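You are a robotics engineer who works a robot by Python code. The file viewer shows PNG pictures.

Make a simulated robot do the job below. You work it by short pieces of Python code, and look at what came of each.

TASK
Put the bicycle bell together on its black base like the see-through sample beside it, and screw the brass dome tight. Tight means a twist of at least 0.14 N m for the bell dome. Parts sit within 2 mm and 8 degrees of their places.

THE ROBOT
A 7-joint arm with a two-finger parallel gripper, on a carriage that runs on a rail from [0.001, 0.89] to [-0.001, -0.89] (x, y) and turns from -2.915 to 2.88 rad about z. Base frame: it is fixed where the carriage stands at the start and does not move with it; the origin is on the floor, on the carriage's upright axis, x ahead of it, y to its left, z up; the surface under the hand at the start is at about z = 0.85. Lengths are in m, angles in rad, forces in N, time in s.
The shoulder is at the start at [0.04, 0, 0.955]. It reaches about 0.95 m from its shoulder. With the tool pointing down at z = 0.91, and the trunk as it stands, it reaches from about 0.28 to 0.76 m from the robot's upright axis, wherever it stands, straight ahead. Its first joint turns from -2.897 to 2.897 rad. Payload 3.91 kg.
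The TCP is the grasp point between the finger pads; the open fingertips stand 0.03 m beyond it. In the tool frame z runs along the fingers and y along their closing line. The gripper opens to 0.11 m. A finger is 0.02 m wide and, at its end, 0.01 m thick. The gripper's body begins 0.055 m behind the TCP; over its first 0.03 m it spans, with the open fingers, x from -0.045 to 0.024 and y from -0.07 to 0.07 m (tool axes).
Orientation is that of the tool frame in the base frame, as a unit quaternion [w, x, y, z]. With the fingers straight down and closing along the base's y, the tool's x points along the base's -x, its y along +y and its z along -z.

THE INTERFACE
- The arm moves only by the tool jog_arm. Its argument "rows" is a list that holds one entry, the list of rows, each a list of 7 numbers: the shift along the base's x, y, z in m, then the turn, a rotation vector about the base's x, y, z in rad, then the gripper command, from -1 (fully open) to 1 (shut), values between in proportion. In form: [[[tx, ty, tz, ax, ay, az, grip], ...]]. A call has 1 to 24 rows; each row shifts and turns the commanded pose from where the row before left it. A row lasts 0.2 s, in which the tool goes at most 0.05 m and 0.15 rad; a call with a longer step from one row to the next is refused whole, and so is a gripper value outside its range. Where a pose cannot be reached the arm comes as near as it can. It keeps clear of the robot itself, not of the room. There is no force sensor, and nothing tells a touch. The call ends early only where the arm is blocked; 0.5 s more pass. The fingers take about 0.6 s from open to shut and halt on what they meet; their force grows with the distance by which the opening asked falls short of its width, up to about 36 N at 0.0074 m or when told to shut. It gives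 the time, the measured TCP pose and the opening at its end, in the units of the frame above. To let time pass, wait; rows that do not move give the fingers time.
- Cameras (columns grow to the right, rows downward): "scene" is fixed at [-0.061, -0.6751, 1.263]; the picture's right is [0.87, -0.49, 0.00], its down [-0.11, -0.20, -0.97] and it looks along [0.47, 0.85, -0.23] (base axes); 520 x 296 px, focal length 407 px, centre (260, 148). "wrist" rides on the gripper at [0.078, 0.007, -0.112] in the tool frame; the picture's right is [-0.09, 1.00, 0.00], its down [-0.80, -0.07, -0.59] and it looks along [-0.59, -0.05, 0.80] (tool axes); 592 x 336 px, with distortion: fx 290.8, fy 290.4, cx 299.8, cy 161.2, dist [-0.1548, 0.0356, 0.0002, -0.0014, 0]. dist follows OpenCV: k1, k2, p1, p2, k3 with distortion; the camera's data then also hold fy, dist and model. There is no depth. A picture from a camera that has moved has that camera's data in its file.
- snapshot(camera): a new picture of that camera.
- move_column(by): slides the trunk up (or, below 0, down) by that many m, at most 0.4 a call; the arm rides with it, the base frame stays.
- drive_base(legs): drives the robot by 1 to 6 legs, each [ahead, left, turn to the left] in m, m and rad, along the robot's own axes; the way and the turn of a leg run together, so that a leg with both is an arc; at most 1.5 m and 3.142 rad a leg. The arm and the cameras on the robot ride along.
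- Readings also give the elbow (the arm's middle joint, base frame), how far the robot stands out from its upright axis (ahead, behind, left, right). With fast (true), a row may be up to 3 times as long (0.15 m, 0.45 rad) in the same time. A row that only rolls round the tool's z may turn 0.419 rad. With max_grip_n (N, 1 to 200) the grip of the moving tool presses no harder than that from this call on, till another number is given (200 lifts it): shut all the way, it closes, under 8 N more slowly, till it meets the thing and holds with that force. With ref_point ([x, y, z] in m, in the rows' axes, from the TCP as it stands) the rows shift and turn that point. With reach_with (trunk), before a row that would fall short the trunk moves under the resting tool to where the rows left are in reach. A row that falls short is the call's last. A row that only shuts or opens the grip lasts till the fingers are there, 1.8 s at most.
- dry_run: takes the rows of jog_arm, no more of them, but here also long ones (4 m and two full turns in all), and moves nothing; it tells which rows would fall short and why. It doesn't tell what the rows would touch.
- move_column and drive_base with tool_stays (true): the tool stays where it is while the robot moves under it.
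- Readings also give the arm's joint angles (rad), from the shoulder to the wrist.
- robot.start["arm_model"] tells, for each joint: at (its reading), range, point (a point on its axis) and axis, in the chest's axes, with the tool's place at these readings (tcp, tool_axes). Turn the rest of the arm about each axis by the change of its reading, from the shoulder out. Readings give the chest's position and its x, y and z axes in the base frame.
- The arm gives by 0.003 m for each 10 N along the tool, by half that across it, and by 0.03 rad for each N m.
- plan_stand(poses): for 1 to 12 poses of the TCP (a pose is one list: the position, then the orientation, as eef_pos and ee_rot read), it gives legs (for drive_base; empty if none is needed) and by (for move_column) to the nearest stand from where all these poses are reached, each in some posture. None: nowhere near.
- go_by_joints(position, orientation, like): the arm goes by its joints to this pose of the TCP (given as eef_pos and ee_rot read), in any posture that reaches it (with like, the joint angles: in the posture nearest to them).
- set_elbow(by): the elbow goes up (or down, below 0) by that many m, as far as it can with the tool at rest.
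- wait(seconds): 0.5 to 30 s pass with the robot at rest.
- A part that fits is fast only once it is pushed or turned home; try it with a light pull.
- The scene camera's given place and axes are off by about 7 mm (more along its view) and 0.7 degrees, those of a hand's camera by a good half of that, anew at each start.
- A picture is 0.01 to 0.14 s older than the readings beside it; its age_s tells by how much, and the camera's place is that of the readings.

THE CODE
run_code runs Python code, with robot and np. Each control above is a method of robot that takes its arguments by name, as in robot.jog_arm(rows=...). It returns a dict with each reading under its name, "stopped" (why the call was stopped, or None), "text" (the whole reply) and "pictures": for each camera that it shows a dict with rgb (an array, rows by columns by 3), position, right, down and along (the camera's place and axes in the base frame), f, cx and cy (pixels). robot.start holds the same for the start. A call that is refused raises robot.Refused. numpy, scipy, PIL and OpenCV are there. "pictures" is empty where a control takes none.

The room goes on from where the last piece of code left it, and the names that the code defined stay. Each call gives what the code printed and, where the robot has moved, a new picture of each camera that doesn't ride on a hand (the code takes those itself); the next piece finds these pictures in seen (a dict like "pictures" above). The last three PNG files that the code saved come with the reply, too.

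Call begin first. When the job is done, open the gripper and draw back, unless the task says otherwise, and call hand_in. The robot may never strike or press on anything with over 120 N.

Request:
begin()

```text
The code runs in /workdir/runs/start0.
time: 0.0
eef_pos: [0.4591, -0.1302, 1.1939]
ee_rot: [-0.001, 0.0, 1.0, 0.0]
width: 0.11
joint angles: [0.23, 0.124, -0.08, 1.353, 0.01, 1.667, -0.311]
elbow: [0.1187, -0.0211, 1.3271]
trunk travel left (down, up): [-0.4, 0.19]
robot x, y, heading: [0.003, 0.0043, -0.003]
stands out: [0.508, 0.209, 1.1, 1.1]
chest position: [-0.0003, -0.0004, 0.9556]
chest axes: [[1.0, 0.0, 0.0], [0.0, 1.0, 0.0], [0.0, 0.0, 1.0]]
at 0 s; pictures: scene
```

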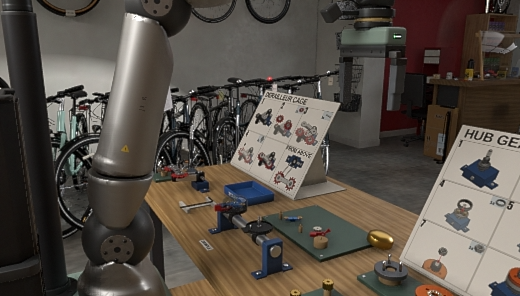

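```python
import numpy as np, cv2
from PIL import Image
print(robot.start.keys())
for k,v in robot.start.items():
    if k!='pictures': print(k, v)
r=robot.snapshot(camera='wrist')
p=r['pictures']['wrist']
print({k:v for k,v in p.items() if k!='rgb'})
Image.fromarray(p['rgb']).resize((1184,672),Image.LANCZOS).save('w.png')
s=robot.start['pictures']['scene']
print({k:v for k,v in s.items() if k!='rgb'})
Image.fromarray(s['rgb']).resize((1560,888),Image.LANCZOS).save('s.png')
```

```text
dict_keys(['stopped', 'text', 'time', 'eef_pos', 'ee_rot', 'width', 'joint angles', 'elbow', 'trunk travel left (down, up)', 'robot x, y, heading', 'stands out', 'chest position', 'chest axes', 'pictures', 'arm_model'])
stopped None
text time: 0.0
eef_pos: [0.4591, -0.1302, 1.1939]
ee_rot: [-0.001, 0.0, 1.0, 0.0]
width: 0.11
joint angles: [0.23, 0.124, -0.08, 1.353, 0.01, 1.667, -0.311]
elbow: [0.1187, -0.0211, 1.3271]
trunk travel left (down, up): [-0.4, 0.19]
robot x, y, heading: [0.003, 0.0043, -0.003]
stands out: [0.508, 0.209, 1.1, 1.1]
chest position: [-0.0003, -0.0004, 0.9556]
chest axes: [[1.0, 0.0, 0.0], [0.0, 1.0, 0.0], [0.0, 0.0, 1.0]]
time 0.0
eef_pos [0.4591, -0.1302, 1.1939]
ee_rot [-0.001, 0.0, 1.0, 0.0]
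width 0.11
joint angles [0.23, 0.124, -0.08, 1.353, 0.01, 1.667, -0.311]
elbow [0.1187, -0.0211, 1.3271]
trunk travel left (down, up) [-0.4, 0.19]
robot x, y, heading [0.003, 0.0043, -0.003]
stands out [0.508, 0.209, 1.1, 1.1]
chest position [-0.0003, -0.0004, 0.9556]
chest axes [[1.0, 0.0, 0.0], [0.0, 1.0, 0.0], [0.0, 0.0, 1.0]]
arm_model {'at': [0.23108, 0.12374, -0.08063, 1.35193, 0.01012, 1.66627, -0.30997], 'range': [[-2.86234, 2.86234], [-1.46608, 2.05949], [-2.56563, 2.56563], [0.03491, 2.56563], [-2.86234, 2.86234], [-2.00713, 2.00713], [-3.00197, 3.00197]], 'point': [[0.04, 0.0, -0.16], [0.04, 0.0, 0.0], [0.0537, -0.0032, 0.1131], [0.1214, -0.0223, 0.3724], [0.2272, -0.0558, 0.4211], [0.4593, -0.1302, 0.4444], [0.4593, -0.1301, 0.3744]], 'axis': [[0.0, 0.0, -1.0], [0.229, 0.9734, 0.0], [0.1201, -0.0283, 0.9924], [0.306, 0.952, -0.0099], [0.948, -0.3037, 0.0954], [0.3051, 0.9523, 0.0001], [0.0, 0.0001, -1.0]], 'slides': [False, False, False, False, False, False, False], 'tcp': [0.4593, -0.1301, 0.2394], 'tool_axes': [[-1.0, 0.0001, 0.0], [0.0001, 1.0, 0.0001], [0.0, 0.0001, -1.0]]}
{'position': array([ 0.3813, -0.1221,  1.3074]), 'right': array([ 8.670e-02,  9.962e-01, -2.000e-04]), 'down': array([ 0.8019, -0.0697,  0.5934]), 'along': array([ 0.5912, -0.0516, -0.8049]), 'f': 290.8, 'cx': 299.8, 'cy': 161.2, 'fy': 290.4, 'dist': array([-0.1548,  0.0356,  0.0002, -0.0014,  0.    ]), 'model': 'radial', 'age_s': 0.03}
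{'position': array([-0.061 , -0.6751,  1.263 ]), 'right': array([ 0.8744, -0.4852,  0.    ]), 'down': array([-0.1111, -0.2002, -0.9734]), 'along': array([ 0.4723,  0.8512, -0.229 ]), 'f': 406.6, 'cx': 260.0, 'cy': 148.0, 'age_s': 0.038}
at 0 s; pictures: w.png, s.png
```

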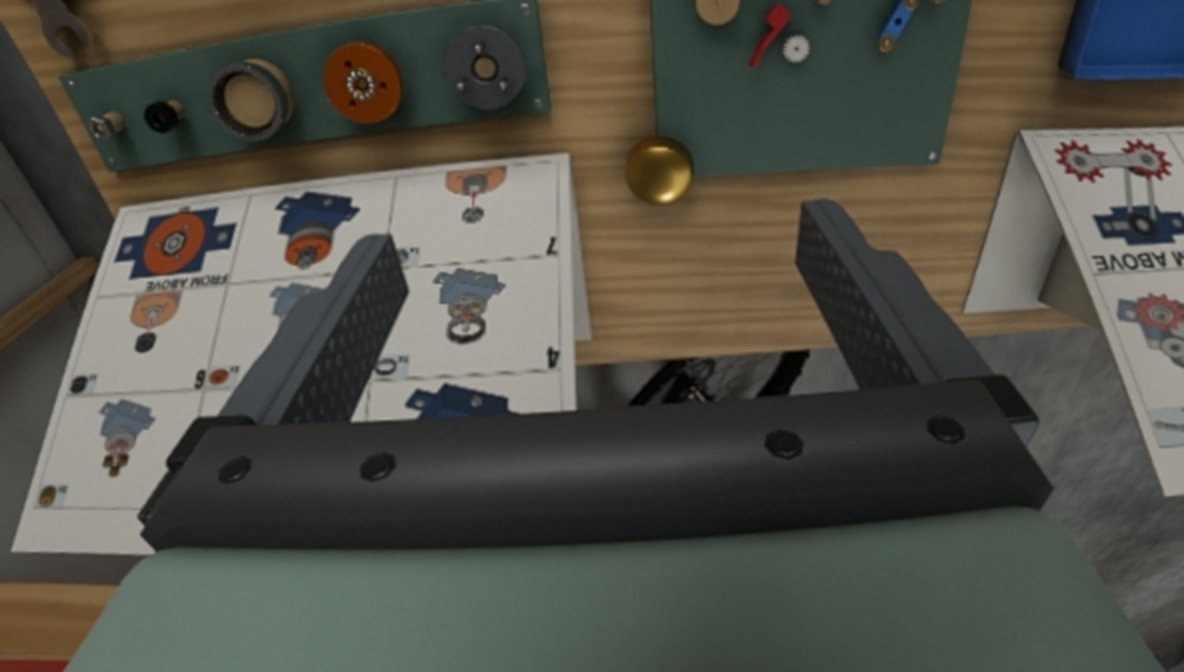

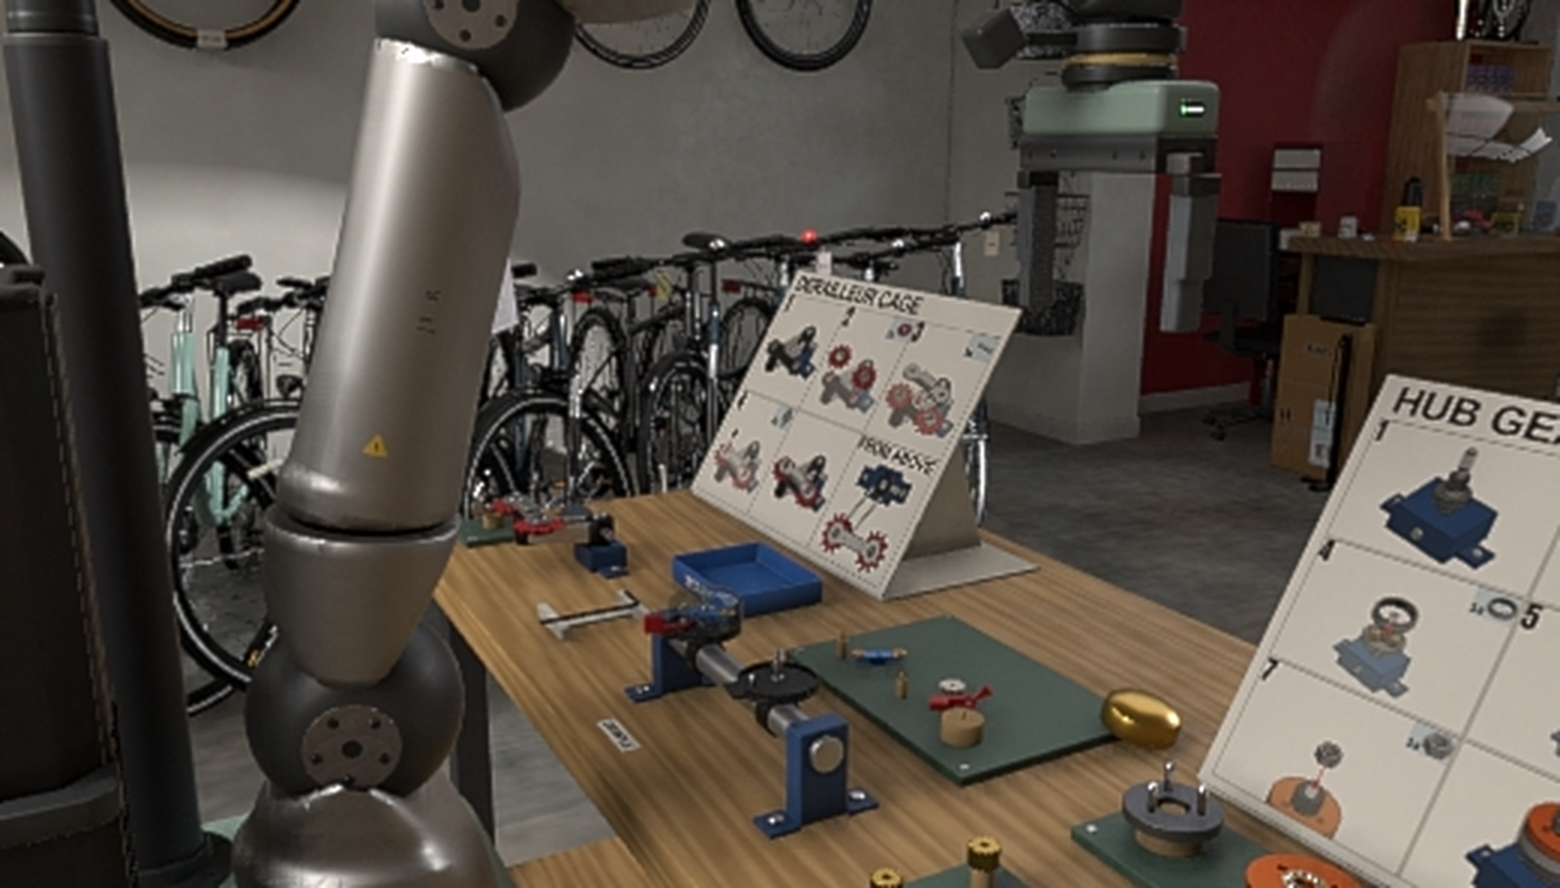

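```python
from scipy.spatial.transform import Rotation as Rot
import pickle, os
def q2R(q): return Rot.from_quat([q[1],q[2],q[3],q[0]]).as_matrix()
def R2q(R):
    q=Rot.from_matrix(R).as_quat(); return [float(q[3]),float(q[0]),float(q[1]),float(q[2])]
def K_of(p): return np.array([[p['f'],0,p['cx']],[0,p.get('fy',p['f']),p['cy']],[0,0,1.]])
def D_of(p): return np.array(p.get('dist',np.zeros(5)),float)
def Rc(p): return np.array([p['right'],p['down'],p['along']]).T
def ray(p,u,v):
    n=cv2.undistortPointsIter(np.array([[[u,v]]],float),K_of(p),D_of(p),None,None,(3,100,1e-10))[0,0]
    d=Rc(p)@np.array([n[0],n[1],1.]); return np.array(p['position']),d/np.linalg.norm(d)
def onz(p,u,v,z):
    o,d=ray(p,u,v); return o+d*(z-o[2])/d[2]
def proj(p,X):
    X=np.atleast_2d(np.array(X,float)); c=(X-p['position'])@Rc(p)
    uv,_=cv2.projectPoints(c,np.zeros(3),np.zeros(3),K_of(p),D_of(p)); return uv[:,0]
def tri(obs):
    A=np.zeros((3,3));b=np.zeros(3)
    for p,u,v in obs:
        o,d=ray(p,u,v);M=np.eye(3)-np.outer(d,d);A+=M;b+=M@o
    X=np.linalg.solve(A,b)
    return X,[np.round(proj(p,X)[0]-[u,v],1) for p,u,v in obs]
w0=p; s0=s
print('dome',tri([(w0,330,85),(s0,380,239)]))
print('base',onz(s0,259,226,0.92),onz(s0,259,226,0.9))
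print('mat',onz(s0,320,257,0.855),onz(s0,318,206,0.855),onz(w0,467,78,0.855))
print('foot',onz(s0,257,274,0.855),onz(s0,213,230,0.855))
```

```text
dome (array([ 0.55884265, -0.09034767,  0.86926101]), [array([-0.6,  0.8]), array([-0.8,  0.1])])
base [ 0.30931308 -0.00351846  0.92      ] [0.33090568 0.03564081 0.9       ]
mat [ 0.41495347 -0.0705834   0.855     ] [0.58361325 0.160561   0.855     ] [0.56378617 0.14580177 0.855     ]
foot [ 0.27070903 -0.06557981  0.855     ] [0.27362468 0.15653181 0.855     ]
at 0 s; pictures: none, as the robot has not moved
```

```python
state={'r':robot.start,'grip':-1.0}
def upd(r):
    if 'eef_pos' in r: state['r']=r
    return r
def pos(): return np.array(state['r']['eef_pos'],float)
def rot(): return q2R(state['r']['ee_rot'])
R0=np.diag([-1.,1,-1])
def Rd(yaw=0,pitch=0,roll=0):
    # yaw about base z (deg); pitch about the tool's y; roll about the tool's x
    return Rot.from_euler('z',yaw,degrees=True).as_matrix()@R0@Rot.from_euler('y',pitch,degrees=True).as_matrix()@Rot.from_euler('x',roll,degrees=True).as_matrix()
def g_of(w): return float(np.clip(1-2*w/0.11,-1,1))
def mkrows(dp,dr,step,rstep,grip):
    n=int(max(1,np.ceil(np.linalg.norm(dp)/step),np.ceil(np.linalg.norm(dr)/rstep)))
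    return [[*map(float,dp/n),*map(float,dr/n),float(grip)] for _ in range(n)]
def jog(rows,**kw):
    r=None
    for i in range(0,len(rows),24):
        r=upd(robot.jog_arm(rows=[rows[i:i+24]],**kw))
        if r['stopped']: print('STOPPED',r['stopped']); break
    state['grip']=rows[-1][6]
    return r
def goto(P=None,R=None,step=0.03,rstep=0.12,grip=None,show=True,**kw):
    if grip is None: grip=state['grip']
    dp=np.zeros(3) if P is None else np.array(P,float)-pos()
    dr=np.zeros(3) if R is None else Rot.from_matrix(R@rot().T).as_rotvec()
    r=jog(mkrows(dp,dr,step,rstep,grip),**kw)
    if show: info()
    return r
def info():
    r=state['r']; R=rot()
    yaw=np.degrees(np.arctan2(-R[0,1],R[1,1]))
    print('t',r['time'],'pos',r['eef_pos'],'yaw %.1f'%yaw,'z',np.round(R[:,2],3),'w',r['width'],'q',np.round(r['joint angles'],2))
pics={}
def snap(name=None,cam='wrist',save=True,scale=2):
    p=robot.snapshot(camera=cam)['pictures'][cam]
    p['tcp']=pos(); p['R']=rot()
    if name:
        pics[name]=p
        if save: Image.fromarray(p['rgb']).resize((p['rgb'].shape[1]*scale,p['rgb'].shape[0]*scale),Image.LANCZOS).save(name+'.png')
    return p
def crop(p,u,v,hw,hh=None,scale=6,name='c',gamma=1.0,marks=None,grid=10):
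    hh=hh or hw
    H,W=p['rgb'].shape[:2]
    u0=int(max(0,u-hw));v0=int(max(0,v-hh));u1=int(min(W,u+hw));v1=int(min(H,v+hh))
    im=p['rgb'][v0:v1,u0:u1].astype(np.float32)/255
    im=cv2.resize(im,None,fx=scale,fy=scale,interpolation=cv2.INTER_CUBIC)
    im=(np.clip(im,0,1)**(1/gamma)*255).astype(np.uint8).copy()
    if grid:
        for uu in range((u0//grid+1)*grid,u1,grid):
            x=int((uu-u0+0.5)*scale); cv2.line(im,(x,0),(x,6),(255,255,0),1); cv2.putText(im,str(uu),(x-12,18),0,0.35,(255,255,0),1)
        for vv in range((v0//grid+1)*grid,v1,grid):
            y=int((vv-v0+0.5)*scale); cv2.line(im,(0,y),(6,y),(255,255,0),1); cv2.putText(im,str(vv),(8,y+4),0,0.35,(255,255,0),1)
    if marks is not None:
        for m in marks:
            cv2.circle(im,(int(round((m[0]-u0+0.5)*scale)),int(round((m[1]-v0+0.5)*scale))),1,(0,255,0),-1)
    if name: Image.fromarray(im).save(name+'.png')
    return im
goto([0.42,0.03,1.08],Rd(0))
snap('a1')
goto([0.34,0.05,1.05],Rd(0))
snap('a2')
```

```text
t 1.9 pos [0.4208, 0.0298, 1.0803] yaw 0.0 z [-0.002 -0.002 -1.   ] w 0.11 q [ 0.03 -0.04  0.1   1.86  0.    1.32  0.08]
t 3.0 pos [0.3407, 0.0525, 1.0533] yaw -0.0 z [ 0.  0. -1.] w 0.11 q [-0.   -0.23  0.14  2.12  0.03  1.25  0.13]
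at 3 s; pictures: scene, a1.png, a2.png
```

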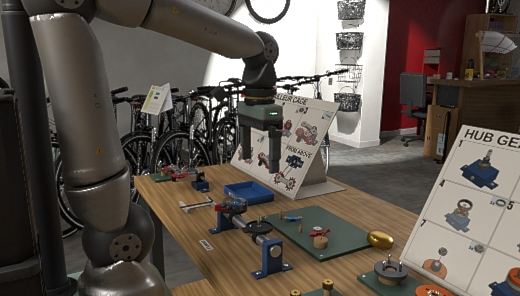

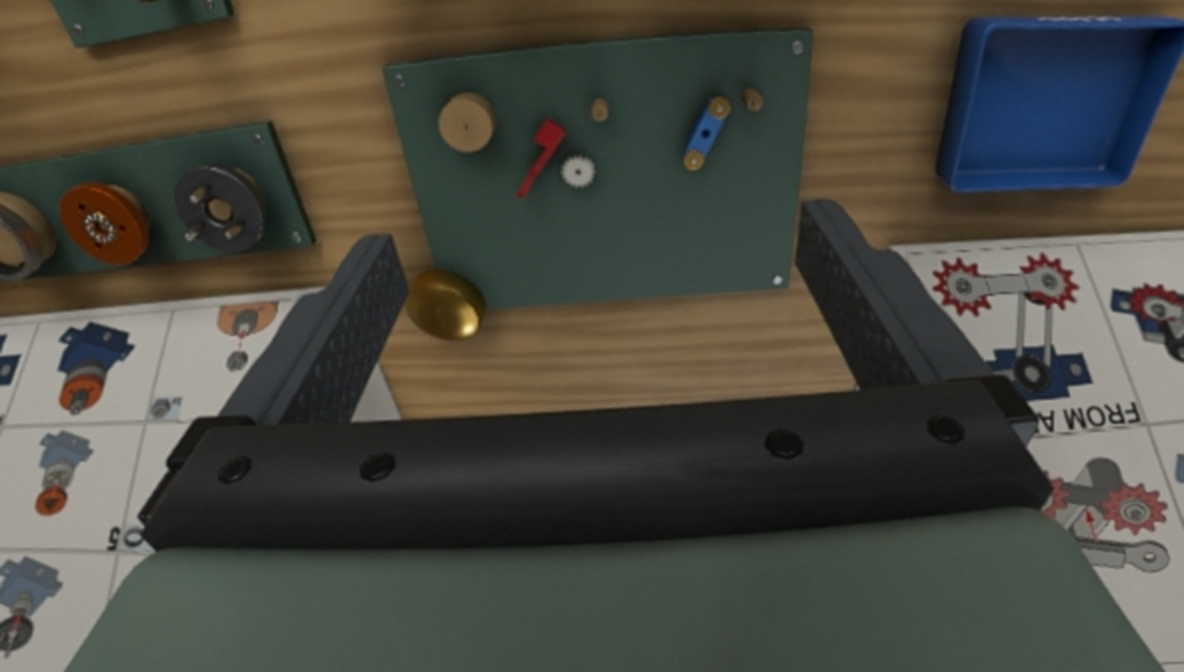

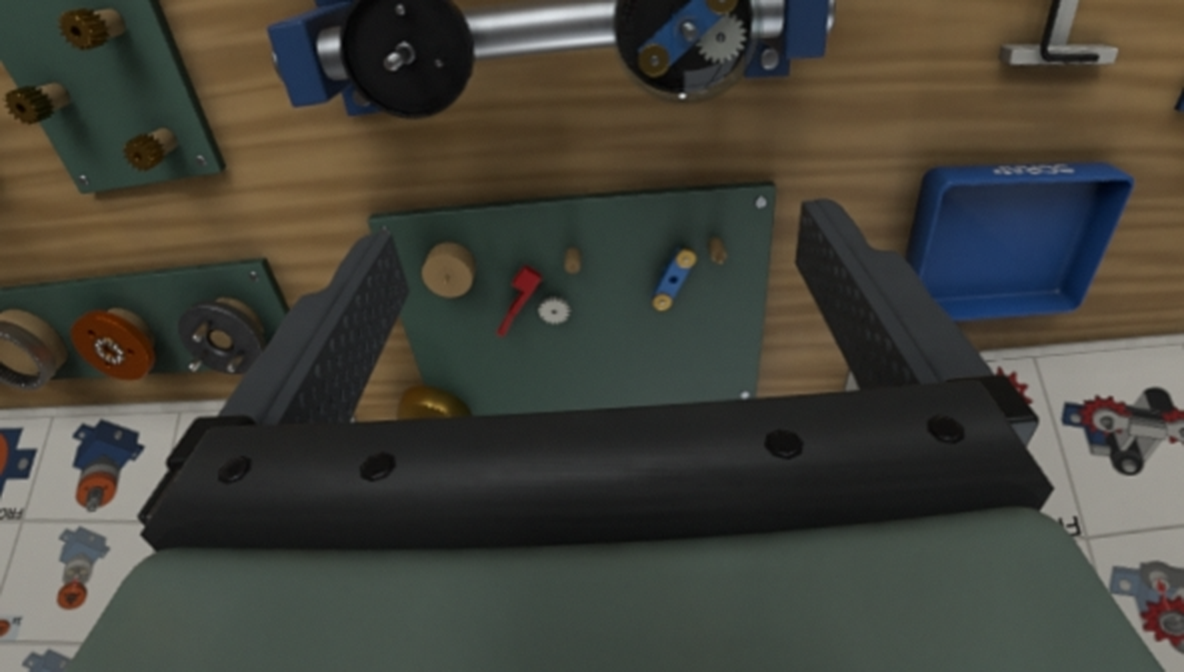

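```python
a2=pics['a2']
print('post top',tri([(a2,196,31),(s0,260,217)]))
goto([0.30,0.07,1.04],Rd(0))
p=snap('a3')
crop(p,330,70,60,name='c1',scale=8,gamma=1.5)
crop(p,180,80,60,name='c2',scale=8,gamma=1.8)
```

```text
post top (array([ 0.29997302, -0.02079641,  0.94719367]), [array([-0.5,  2.6]), array([-0.9,  0.3])])
t 3.9 pos [0.2991, 0.067, 1.0382] yaw -0.0 z [ 0.  0. -1.] w 0.11 q [-0.03 -0.33  0.18  2.23  0.06  1.23  0.18]
at 4 s; pictures: scene, a3.png, c1.png, c2.png
```

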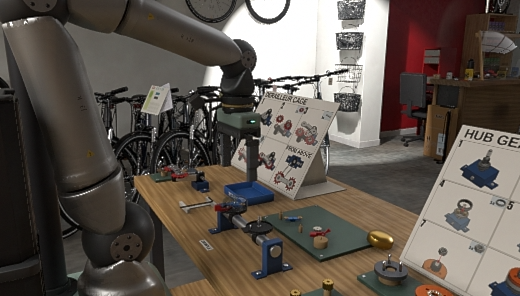

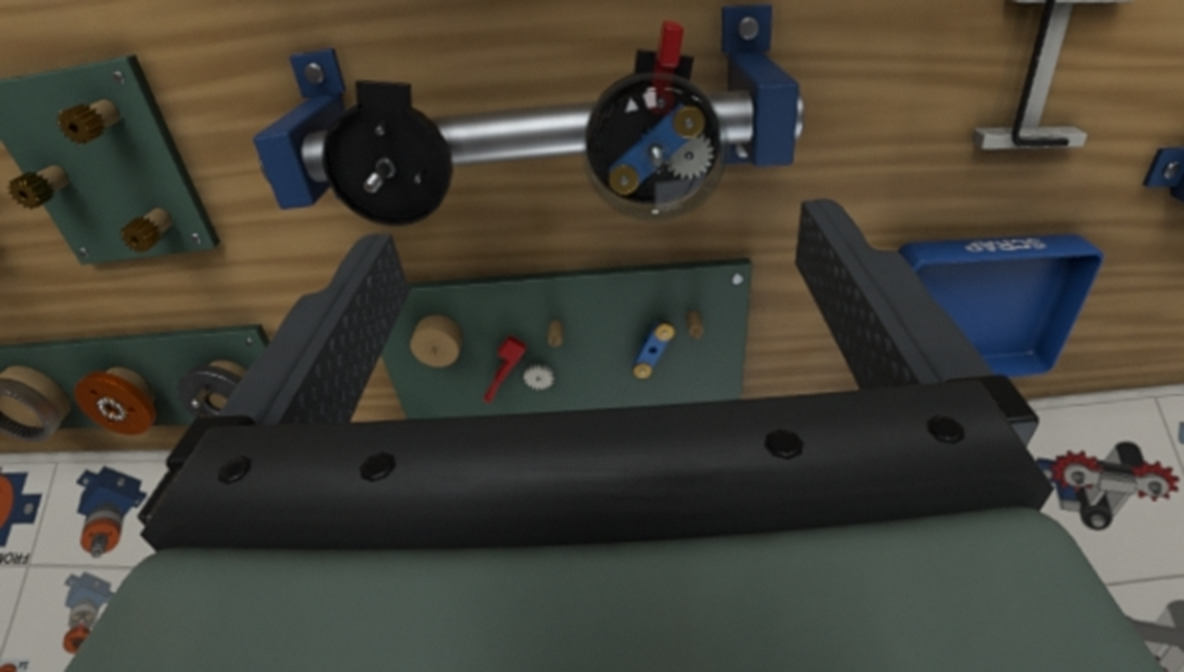

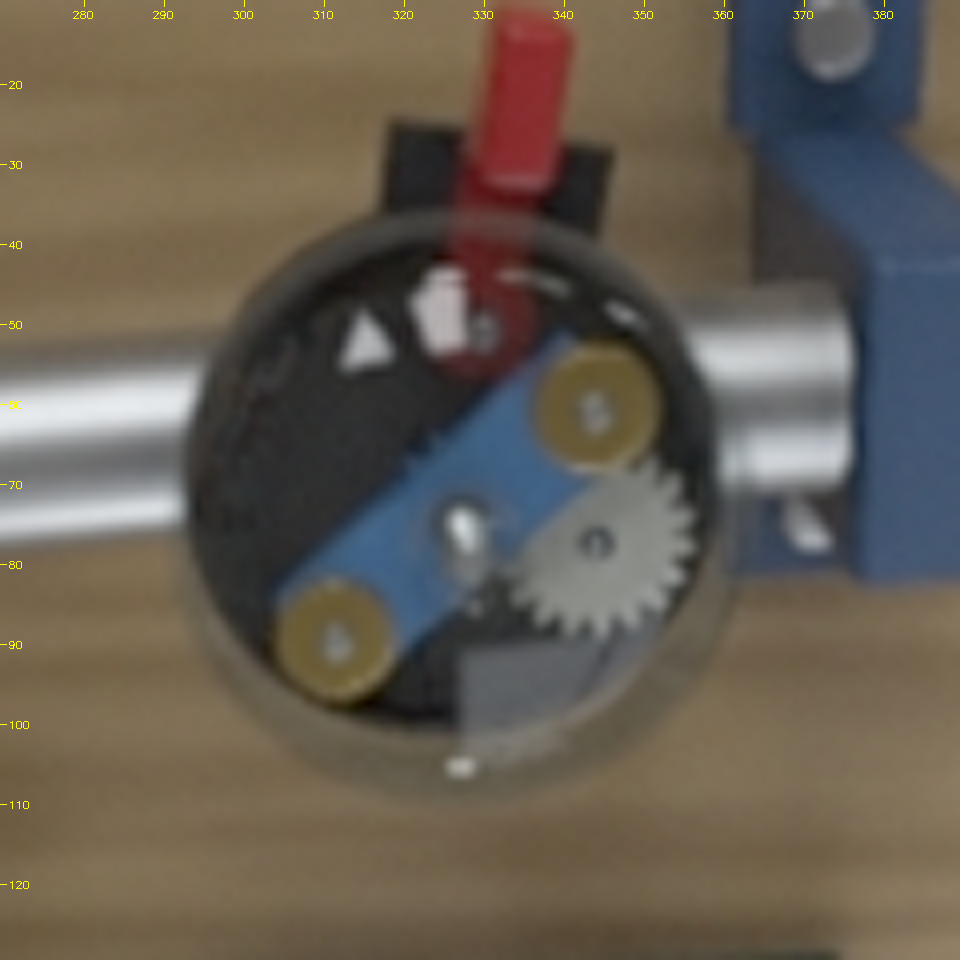

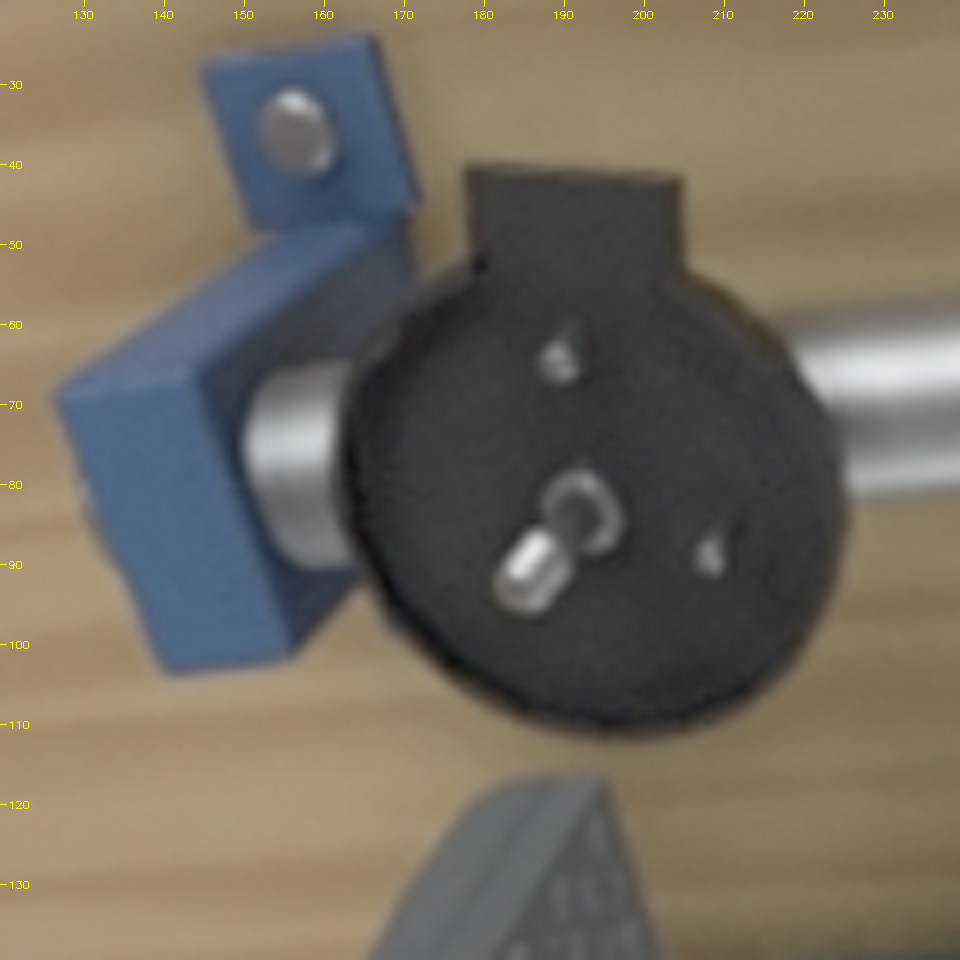

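```python
p=pics['a3']
camT=p['R'].T@(p['position']-p['tcp']); camR=p['R'].T@Rc(p)
print(camT,camR)
for k in ['a1','a2']:
    q=pics[k]; print(q['R'].T@(q['position']-q['tcp']), np.round(Rot.from_matrix((q['R'].T@Rc(q))@camR.T).as_rotvec(),4))
def viewpose(X,R,d,uv=(300,90)):
    n=cv2.undistortPoints(np.array([[uv]],float),K_of(p),D_of(p))[0,0]
    dirt=camR@np.array([n[0],n[1],1.]); dirt/=np.linalg.norm(dirt)
    return np.array(X)-R@(camT+d*dirt)
for yaw in [45,90,135,170,-45,-90,-135]:
    R=Rd(yaw); P=viewpose([0.38,0.04,0.88],R,0.28); print(yaw,P)
```

```text
[ 0.0795  0.0087 -0.1118] [[-0.0878 -0.8004 -0.5929]
 [ 0.9961 -0.0706 -0.0523]
 [ 0.     -0.5952  0.8035]]
[ 0.07882246  0.00667754 -0.11115616] [ 0.0005 -0.0007  0.0007]
[ 0.0794  0.0069 -0.1121] [ 0.0009 -0.0016  0.0007]
45 [0.35993333 0.02071721 1.02664895]
90 [0.37944571 0.01217573 1.02664895]
135 [0.39928279 0.01993333 1.02664895]
170 [0.4073053  0.03462249 1.02664895]
-45 [0.36071721 0.06006667 1.02664895]
-90 [0.38055429 0.06782427 1.02664895]
-135 [0.40006667 0.05928279 1.02664895]
at 4 s; pictures: none, as the robot has not moved
```

```python
for i in range(3):
    r=robot.snapshot(camera='wrist'); print(r.keys()); print(r['text']); print(r['pictures']['wrist']['position'],r['pictures']['wrist']['along'])
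r=robot.wait(seconds=0.5); print(r['text'])
r=robot.snapshot(camera='wrist');print(r['pictures']['wrist']['position'],r['pictures']['wrist']['along'])
r=robot.wait(seconds=0.5); print(r['text'])
r=robot.snapshot(camera='wrist');print(r['pictures']['wrist']['position'],r['pictures']['wrist']['along'])
```

```text
dict_keys(['stopped', 'text', 'taken', 'pictures'])
taken
[0.2196 0.0757 1.15  ] [ 0.5929 -0.0523 -0.8035]
dict_keys(['stopped', 'text', 'taken', 'pictures'])
taken
[0.2196 0.0757 1.15  ] [ 0.5929 -0.0523 -0.8035]
dict_keys(['stopped', 'text', 'taken', 'pictures'])
taken
[0.2196 0.0757 1.15  ] [ 0.5929 -0.0523 -0.8035]
time: 4.4
eef_pos: [0.2987, 0.0673, 1.0378]
ee_rot: [-0.001, 0.0, 1.0, 0.0]
width: 0.11
joint angles: [-0.031, -0.33, 0.175, 2.236, 0.059, 1.232, 0.176]
elbow: [-0.0472, 0.0041, 1.3265]
trunk travel left (down, up): [-0.4, 0.19]
robot x, y, heading: [0.003, 0.0043, -0.003]
stands out: [0.343, 0.209, 1.1, 1.1]
chest position: [-0.0003, -0.0004, 0.9556]
chest axes: [[1.0, 0.0, 0.0], [0.0, 1.0, 0.0], [0.0, 0.0, 1.0]]
[0.2194 0.076  1.1497] [ 0.5916 -0.0519 -0.8045]
time: 4.9
eef_pos: [0.2988, 0.0673, 1.0378]
ee_rot: [-0.001, 0.0, 1.0, 0.0]
width: 0.11
joint angles: [-0.031, -0.33, 0.175, 2.236, 0.059, 1.232, 0.176]
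elbow: [-0.0472, 0.0041, 1.3265]
trunk travel left (down, up): [-0.4, 0.19]
robot x, y, heading: [0.003, 0.0043, -0.003]
stands out: [0.343, 0.209, 1.1, 1.1]
chest position: [-0.0003, -0.0004, 0.9556]
chest axes: [[1.0, 0.0, 0.0], [0.0, 1.0, 0.0], [0.0, 0.0, 1.0]]
[0.2195 0.076  1.1497] [ 0.5916 -0.0519 -0.8045]
at 5 s; pictures: scene
```

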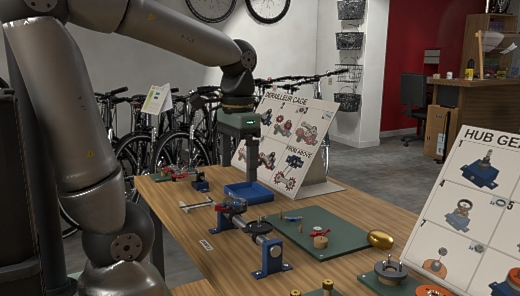

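```python
def wait(s=0.5): return upd(robot.wait(seconds=s))
def look(name,save=False,w=0.5):
    wait(w); return snap(name,save=save)
look('b0')
for i,yaw in enumerate([0,45,90,135,170]):
    R=Rd(yaw); P=viewpose([0.38,0.04,0.88],R,0.29)
    d=robot.dry_run(rows=[[[*map(float,P-pos()),*map(float,Rot.from_matrix(R@rot().T).as_rotvec()),-1]]])
    print(d['text'][:200])
    goto(P,R); look('y%d'%yaw,save=(yaw in (90,135,170)))
```

```text
every row is in reach
t 6.2 pos [0.3462, 0.0412, 1.0355] yaw 0.0 z [ 0.01   0.004 -1.   ] w 0.11 q [ 0.   -0.21  0.11  2.15  0.03  1.19  0.1 ]
every row is in reach
t 8.4 pos [0.3571, 0.019, 1.0342] yaw 45.3 z [ 0.001 -0.002 -1.   ] w 0.11 q [-0.07 -0.18 -0.    2.12 -0.    1.2  -0.72]
every row is in reach
t 10.8 pos [0.3796, 0.0075, 1.0355] yaw 90.0 z [-0.003  0.    -1.   ] w 0.11 q [-0.13 -0.12 -0.1   2.06 -0.01  1.2  -1.53]
every row is in reach
t 13.1 pos [0.4019, 0.0168, 1.0358] yaw 135.1 z [ 0.003  0.003 -1.   ] w 0.11 q [-0.18 -0.07 -0.13  2.01 -0.01  1.2  -2.3 ]
every row is in reach
t 15.2 pos [0.4128, 0.0345, 1.0364] yaw 170.4 z [ 0. -0. -1.] w 0.11 q [-0.22 -0.04 -0.12  1.97 -0.    1.2  -2.88]
at 16 s; pictures: scene, y90.png, y135.png, y170.png
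```

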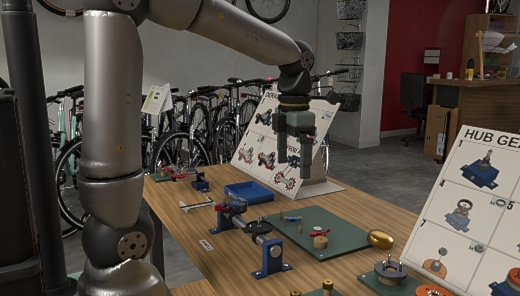

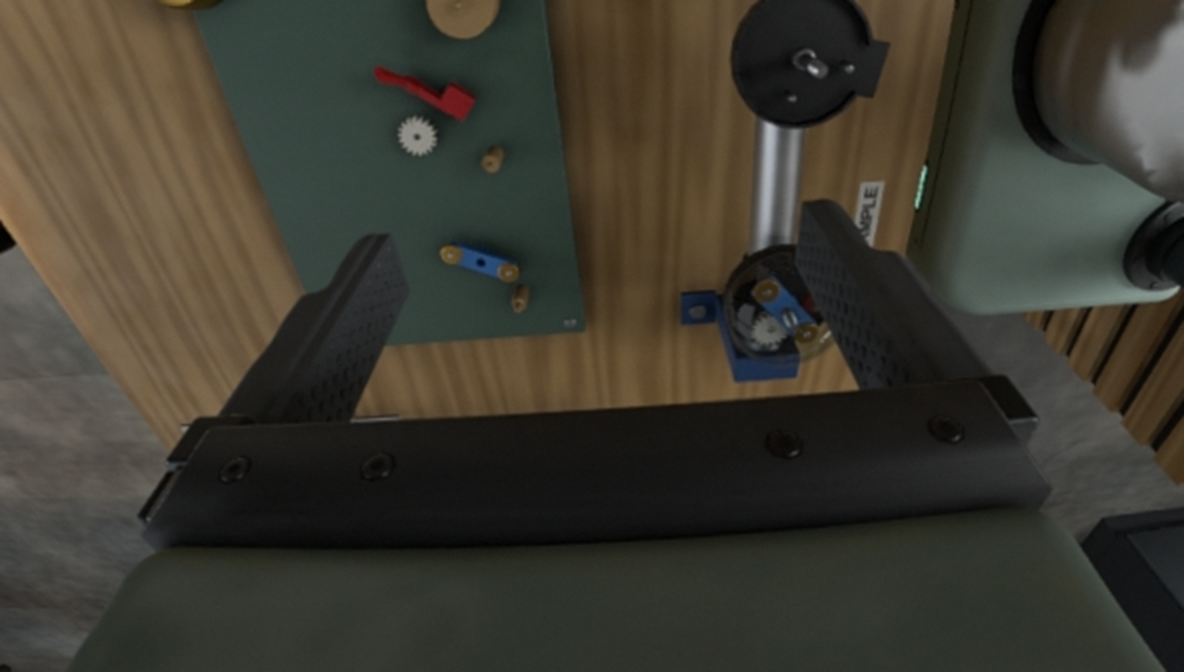

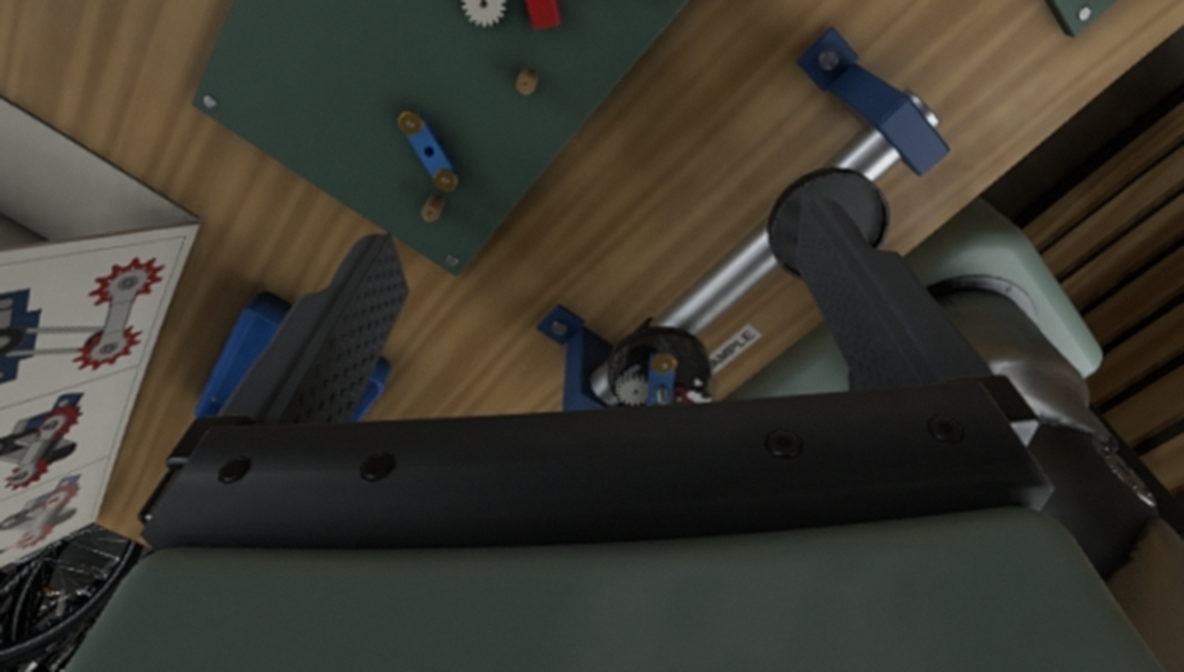

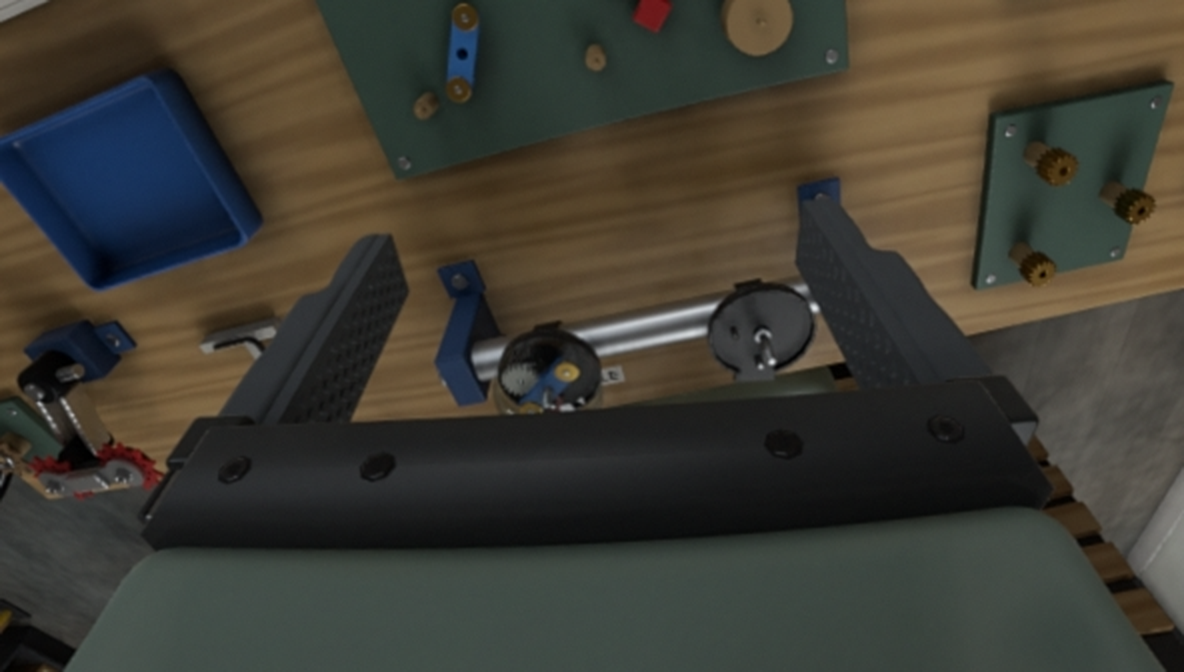

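```python
M=np.array([0.47,0.035,0.86])
def view(name,X,R,d,uv=(300,80),save=False,zmin=0.9):
    P=viewpose(X,R,d,uv)
    assert P[2]>zmin,P
    goto(P,R); return look(name,save=save)
view('m170',M,Rd(170),0.27,(300,70))
view('m135',M,Rd(135),0.25,(300,70))
view('m90',M,Rd(90),0.25,(300,70))
view('m45',M,Rd(45),0.25,(300,70))
view('m0',M,Rd(0),0.25,(300,70),save=True)
view('m-45',M,Rd(-45),0.25,(300,70))
view('m-90',M,Rd(-90),0.25,(300,70),save=True)
view('m-135',M,Rd(-135),0.25,(300,70),save=True)
```

```text
t 16.7 pos [0.4788, 0.0344, 1.0039] yaw 169.8 z [-0.006  0.001 -1.   ] w 0.11 q [-0.19  0.16 -0.13  1.84  0.02  1.14 -2.91]
t 18.7 pos [0.4696, 0.0351, 0.9853] yaw 135.2 z [-0.001  0.003 -1.   ] w 0.11 q [-0.24  0.16 -0.17  1.91  0.03  1.08 -2.31]
t 21.0 pos [0.4731, 0.0352, 0.9851] yaw 89.7 z [-0.003 -0.003 -1.   ] w 0.11 q [-0.29  0.17 -0.23  1.9   0.04  1.09 -1.52]
t 23.3 pos [0.4691, 0.0331, 0.9852] yaw 44.7 z [-0.004  0.    -1.   ] w 0.11 q [-0.34  0.16 -0.29  1.91  0.05  1.09 -0.75]
t 25.5 pos [0.4692, 0.0331, 0.985] yaw -0.2 z [ 0.004  0.004 -1.   ] w 0.11 q [-0.39  0.16 -0.35  1.91  0.06  1.08  0.02]
t 27.7 pos [0.4671, 0.0344, 0.9845] yaw -44.9 z [ 0.004 -0.002 -1.   ] w 0.11 q [-0.45  0.16 -0.41  1.92  0.07  1.08  0.8 ]
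t 30.0 pos [0.4679, 0.0363, 0.9851] yaw -90.4 z [-0.001  0.004 -1.   ] w 0.11 q [-0.59  0.18 -0.56  1.91  0.11  1.09  1.56]
t 32.4 pos [0.4703, 0.0358, 0.9849] yaw -134.8 z [-0.002 -0.005 -1.   ] w 0.11 q [-0.66  0.19 -0.64  1.9   0.12  1.09  2.32]
at 33 s; pictures: scene, m0.png, m-90.png, m-135.png
```

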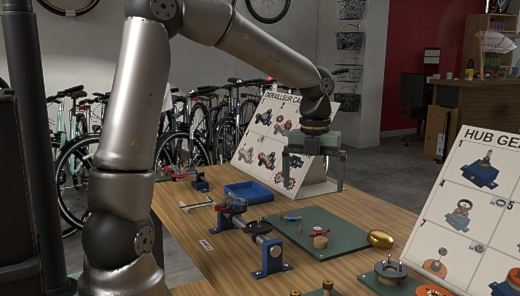

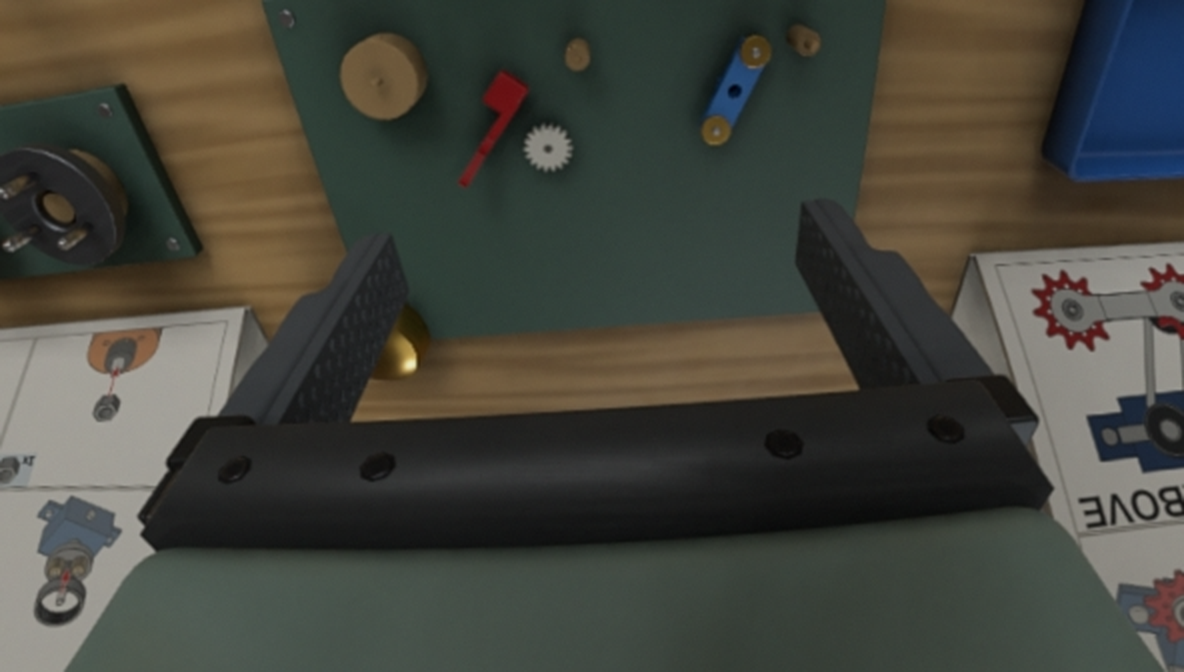

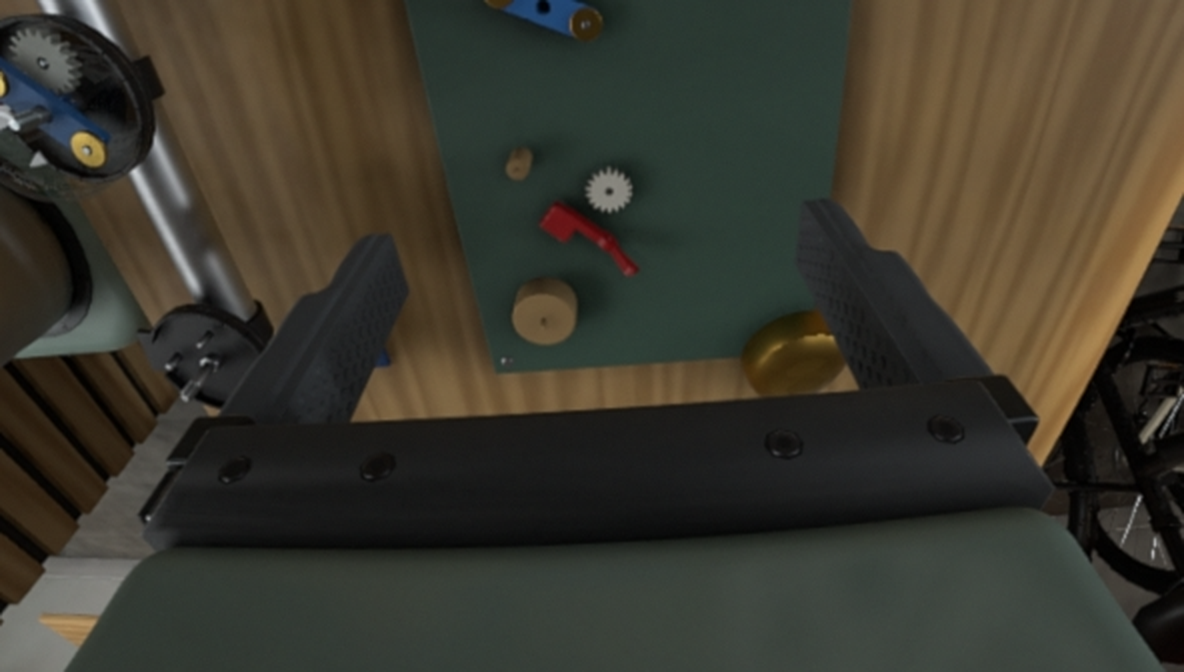

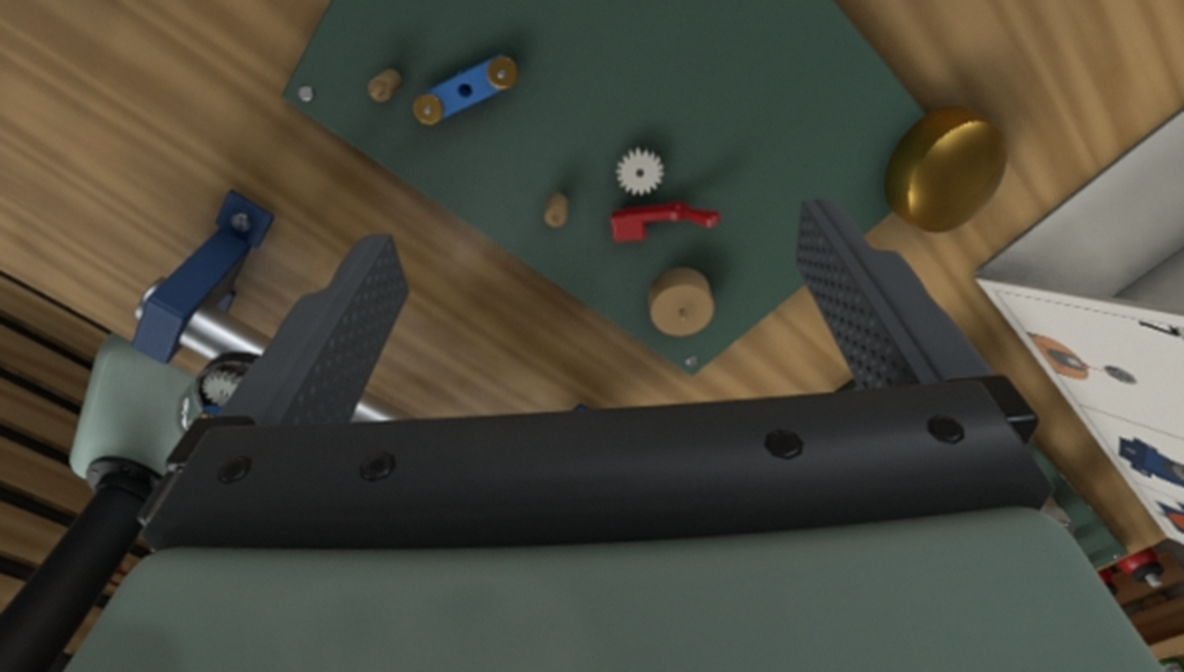

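```python
L=np.array([0.465,0.0,0.862])
print(tri([(pics['m0'],274,74.5),(pics['m-90'],304.5,95.5),(pics['m-135'],320,86.5)]))
print(tri([(pics['m0'],367.5,46),(pics['m-90'],271.5,3),(pics['m-135'],232.5,45)]))
for nm,R,d in [('t1',Rd(-135,-25),0.19),('t2',Rd(-90,25),0.2),('t3',Rd(-45,0,25),0.2),('t4',Rd(0,0,-25),0.2)]:
    P=viewpose(L,R,d,(300,100)); print(nm,P,R[:,2], P+R@camT)
```

```text
(array([0.46995713, 0.0136535 , 0.86479989]), [array([-0. , -0.1]), array([ 0.6, -0.8]), array([0.1, 0.9])])
(array([0.45234909, 0.08984055, 0.86482274]), [array([ 0.3, -0.4]), array([ 0.9, -0.6]), array([0.2, 0.9])])
t1 [0.48134045 0.01903308 0.91767292] [-0.29883624 -0.29883624 -0.90630779] [0.57185026 0.09723923 0.98539998]
t2 [ 0.46345371 -0.02666299  0.92694   ] [-9.38401050e-17  4.22618262e-01 -9.06307787e-01] [ 0.47215371 -0.00186024  1.06186336]
t3 [0.48264533 0.02228389 0.92620732] [-0.29883624 -0.29883624 -0.90630779] [0.46541568 0.11748422 1.02385575]
t4 [ 0.46172004 -0.03103705  0.92490034] [ 0.          0.42261826 -0.90630779] [ 0.38222004 -0.0704009   1.02990233]
at 33 s; pictures: none, as the robot has not moved
```

```python
view('t1',L,Rd(-135,-25),0.2,(300,100))
goto(pos()+[0,0,0.04])
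view('t2',L,Rd(-90,25),0.21,(300,100))
goto(pos()+[0,0,0.04])
view('t3',L,Rd(-45,0,25),0.235,(300,100))
goto(pos()+[0,0,0.03])
view('t4',L,Rd(0,0,-25),0.235,(300,100))
goto(pos()+[0,0,0.03])
view('t5',L,Rd(0,-25),0.21,(300,100))
ims=[]
for k in ['t1','t2','t3','t4','t5','m0']:
    u,v=proj(pics[k],L)[0]
    im=crop(pics[k],300 if k!='m0' else 260,100 if k!='m0' else 65,50,name=None,scale=5,gamma=1.4); ims.append(im)
Image.fromarray(np.vstack([np.hstack(ims[:3]),np.hstack(ims[3:])])).save('c.png')
```

```text
t 34.0 pos [0.4859, 0.024, 0.9244] yaw -134.9 z [-0.302 -0.297 -0.906] w 0.11 q [-0.65  0.52 -0.64  1.73  0.    1.31  2.38]
t 35.2 pos [0.486, 0.0252, 0.9658] yaw -135.0 z [-0.299 -0.295 -0.908] w 0.11 q [-0.66  0.46 -0.65  1.68 -0.02  1.41  2.38]
t 37.7 pos [0.4658, -0.0285, 0.936] yaw -90.3 z [ 0.009  0.423 -0.906] w 0.11 q [-0.13  0.28 -0.46  1.98  0.6   1.13  0.93]
t 39.1 pos [0.4657, -0.0254, 0.9751] yaw -90.0 z [ 0.002  0.422 -0.906] w 0.11 q [-0.15  0.23 -0.46  1.92  0.55  1.22  1.  ]
t 41.4 pos [0.4812, 0.0404, 0.9553] yaw -45.0 z [-0.299 -0.299 -0.906] w 0.11 q [-0.46  0.42 -0.34  1.7  -0.13  1.4   0.96]
t 42.8 pos [0.479, 0.0412, 0.9836] yaw -45.0 z [-0.299 -0.299 -0.906] w 0.11 q [-0.47  0.38 -0.34  1.66 -0.14  1.46  0.95]
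t 45.2 pos [0.4492, -0.0433, 0.9553] yaw -0.1 z [ 0.002  0.429 -0.903] w 0.11 q [ 0.05  0.21 -0.29  1.99  0.52  1.16 -0.6 ]
t 46.5 pos [0.4501, -0.0454, 0.9851] yaw -0.1 z [ 0.     0.425 -0.905] w 0.11 q [ 0.05  0.18 -0.29  1.94  0.5   1.23 -0.55]
t 48.1 pos [0.424, -0.0008, 0.9311] yaw 0.2 z [ 0.418 -0.001 -0.908] w 0.11 q [-0.11 -0.07 -0.1   2.4  -0.02  0.38  0.02]
at 49 s; pictures: scene, c.png
```

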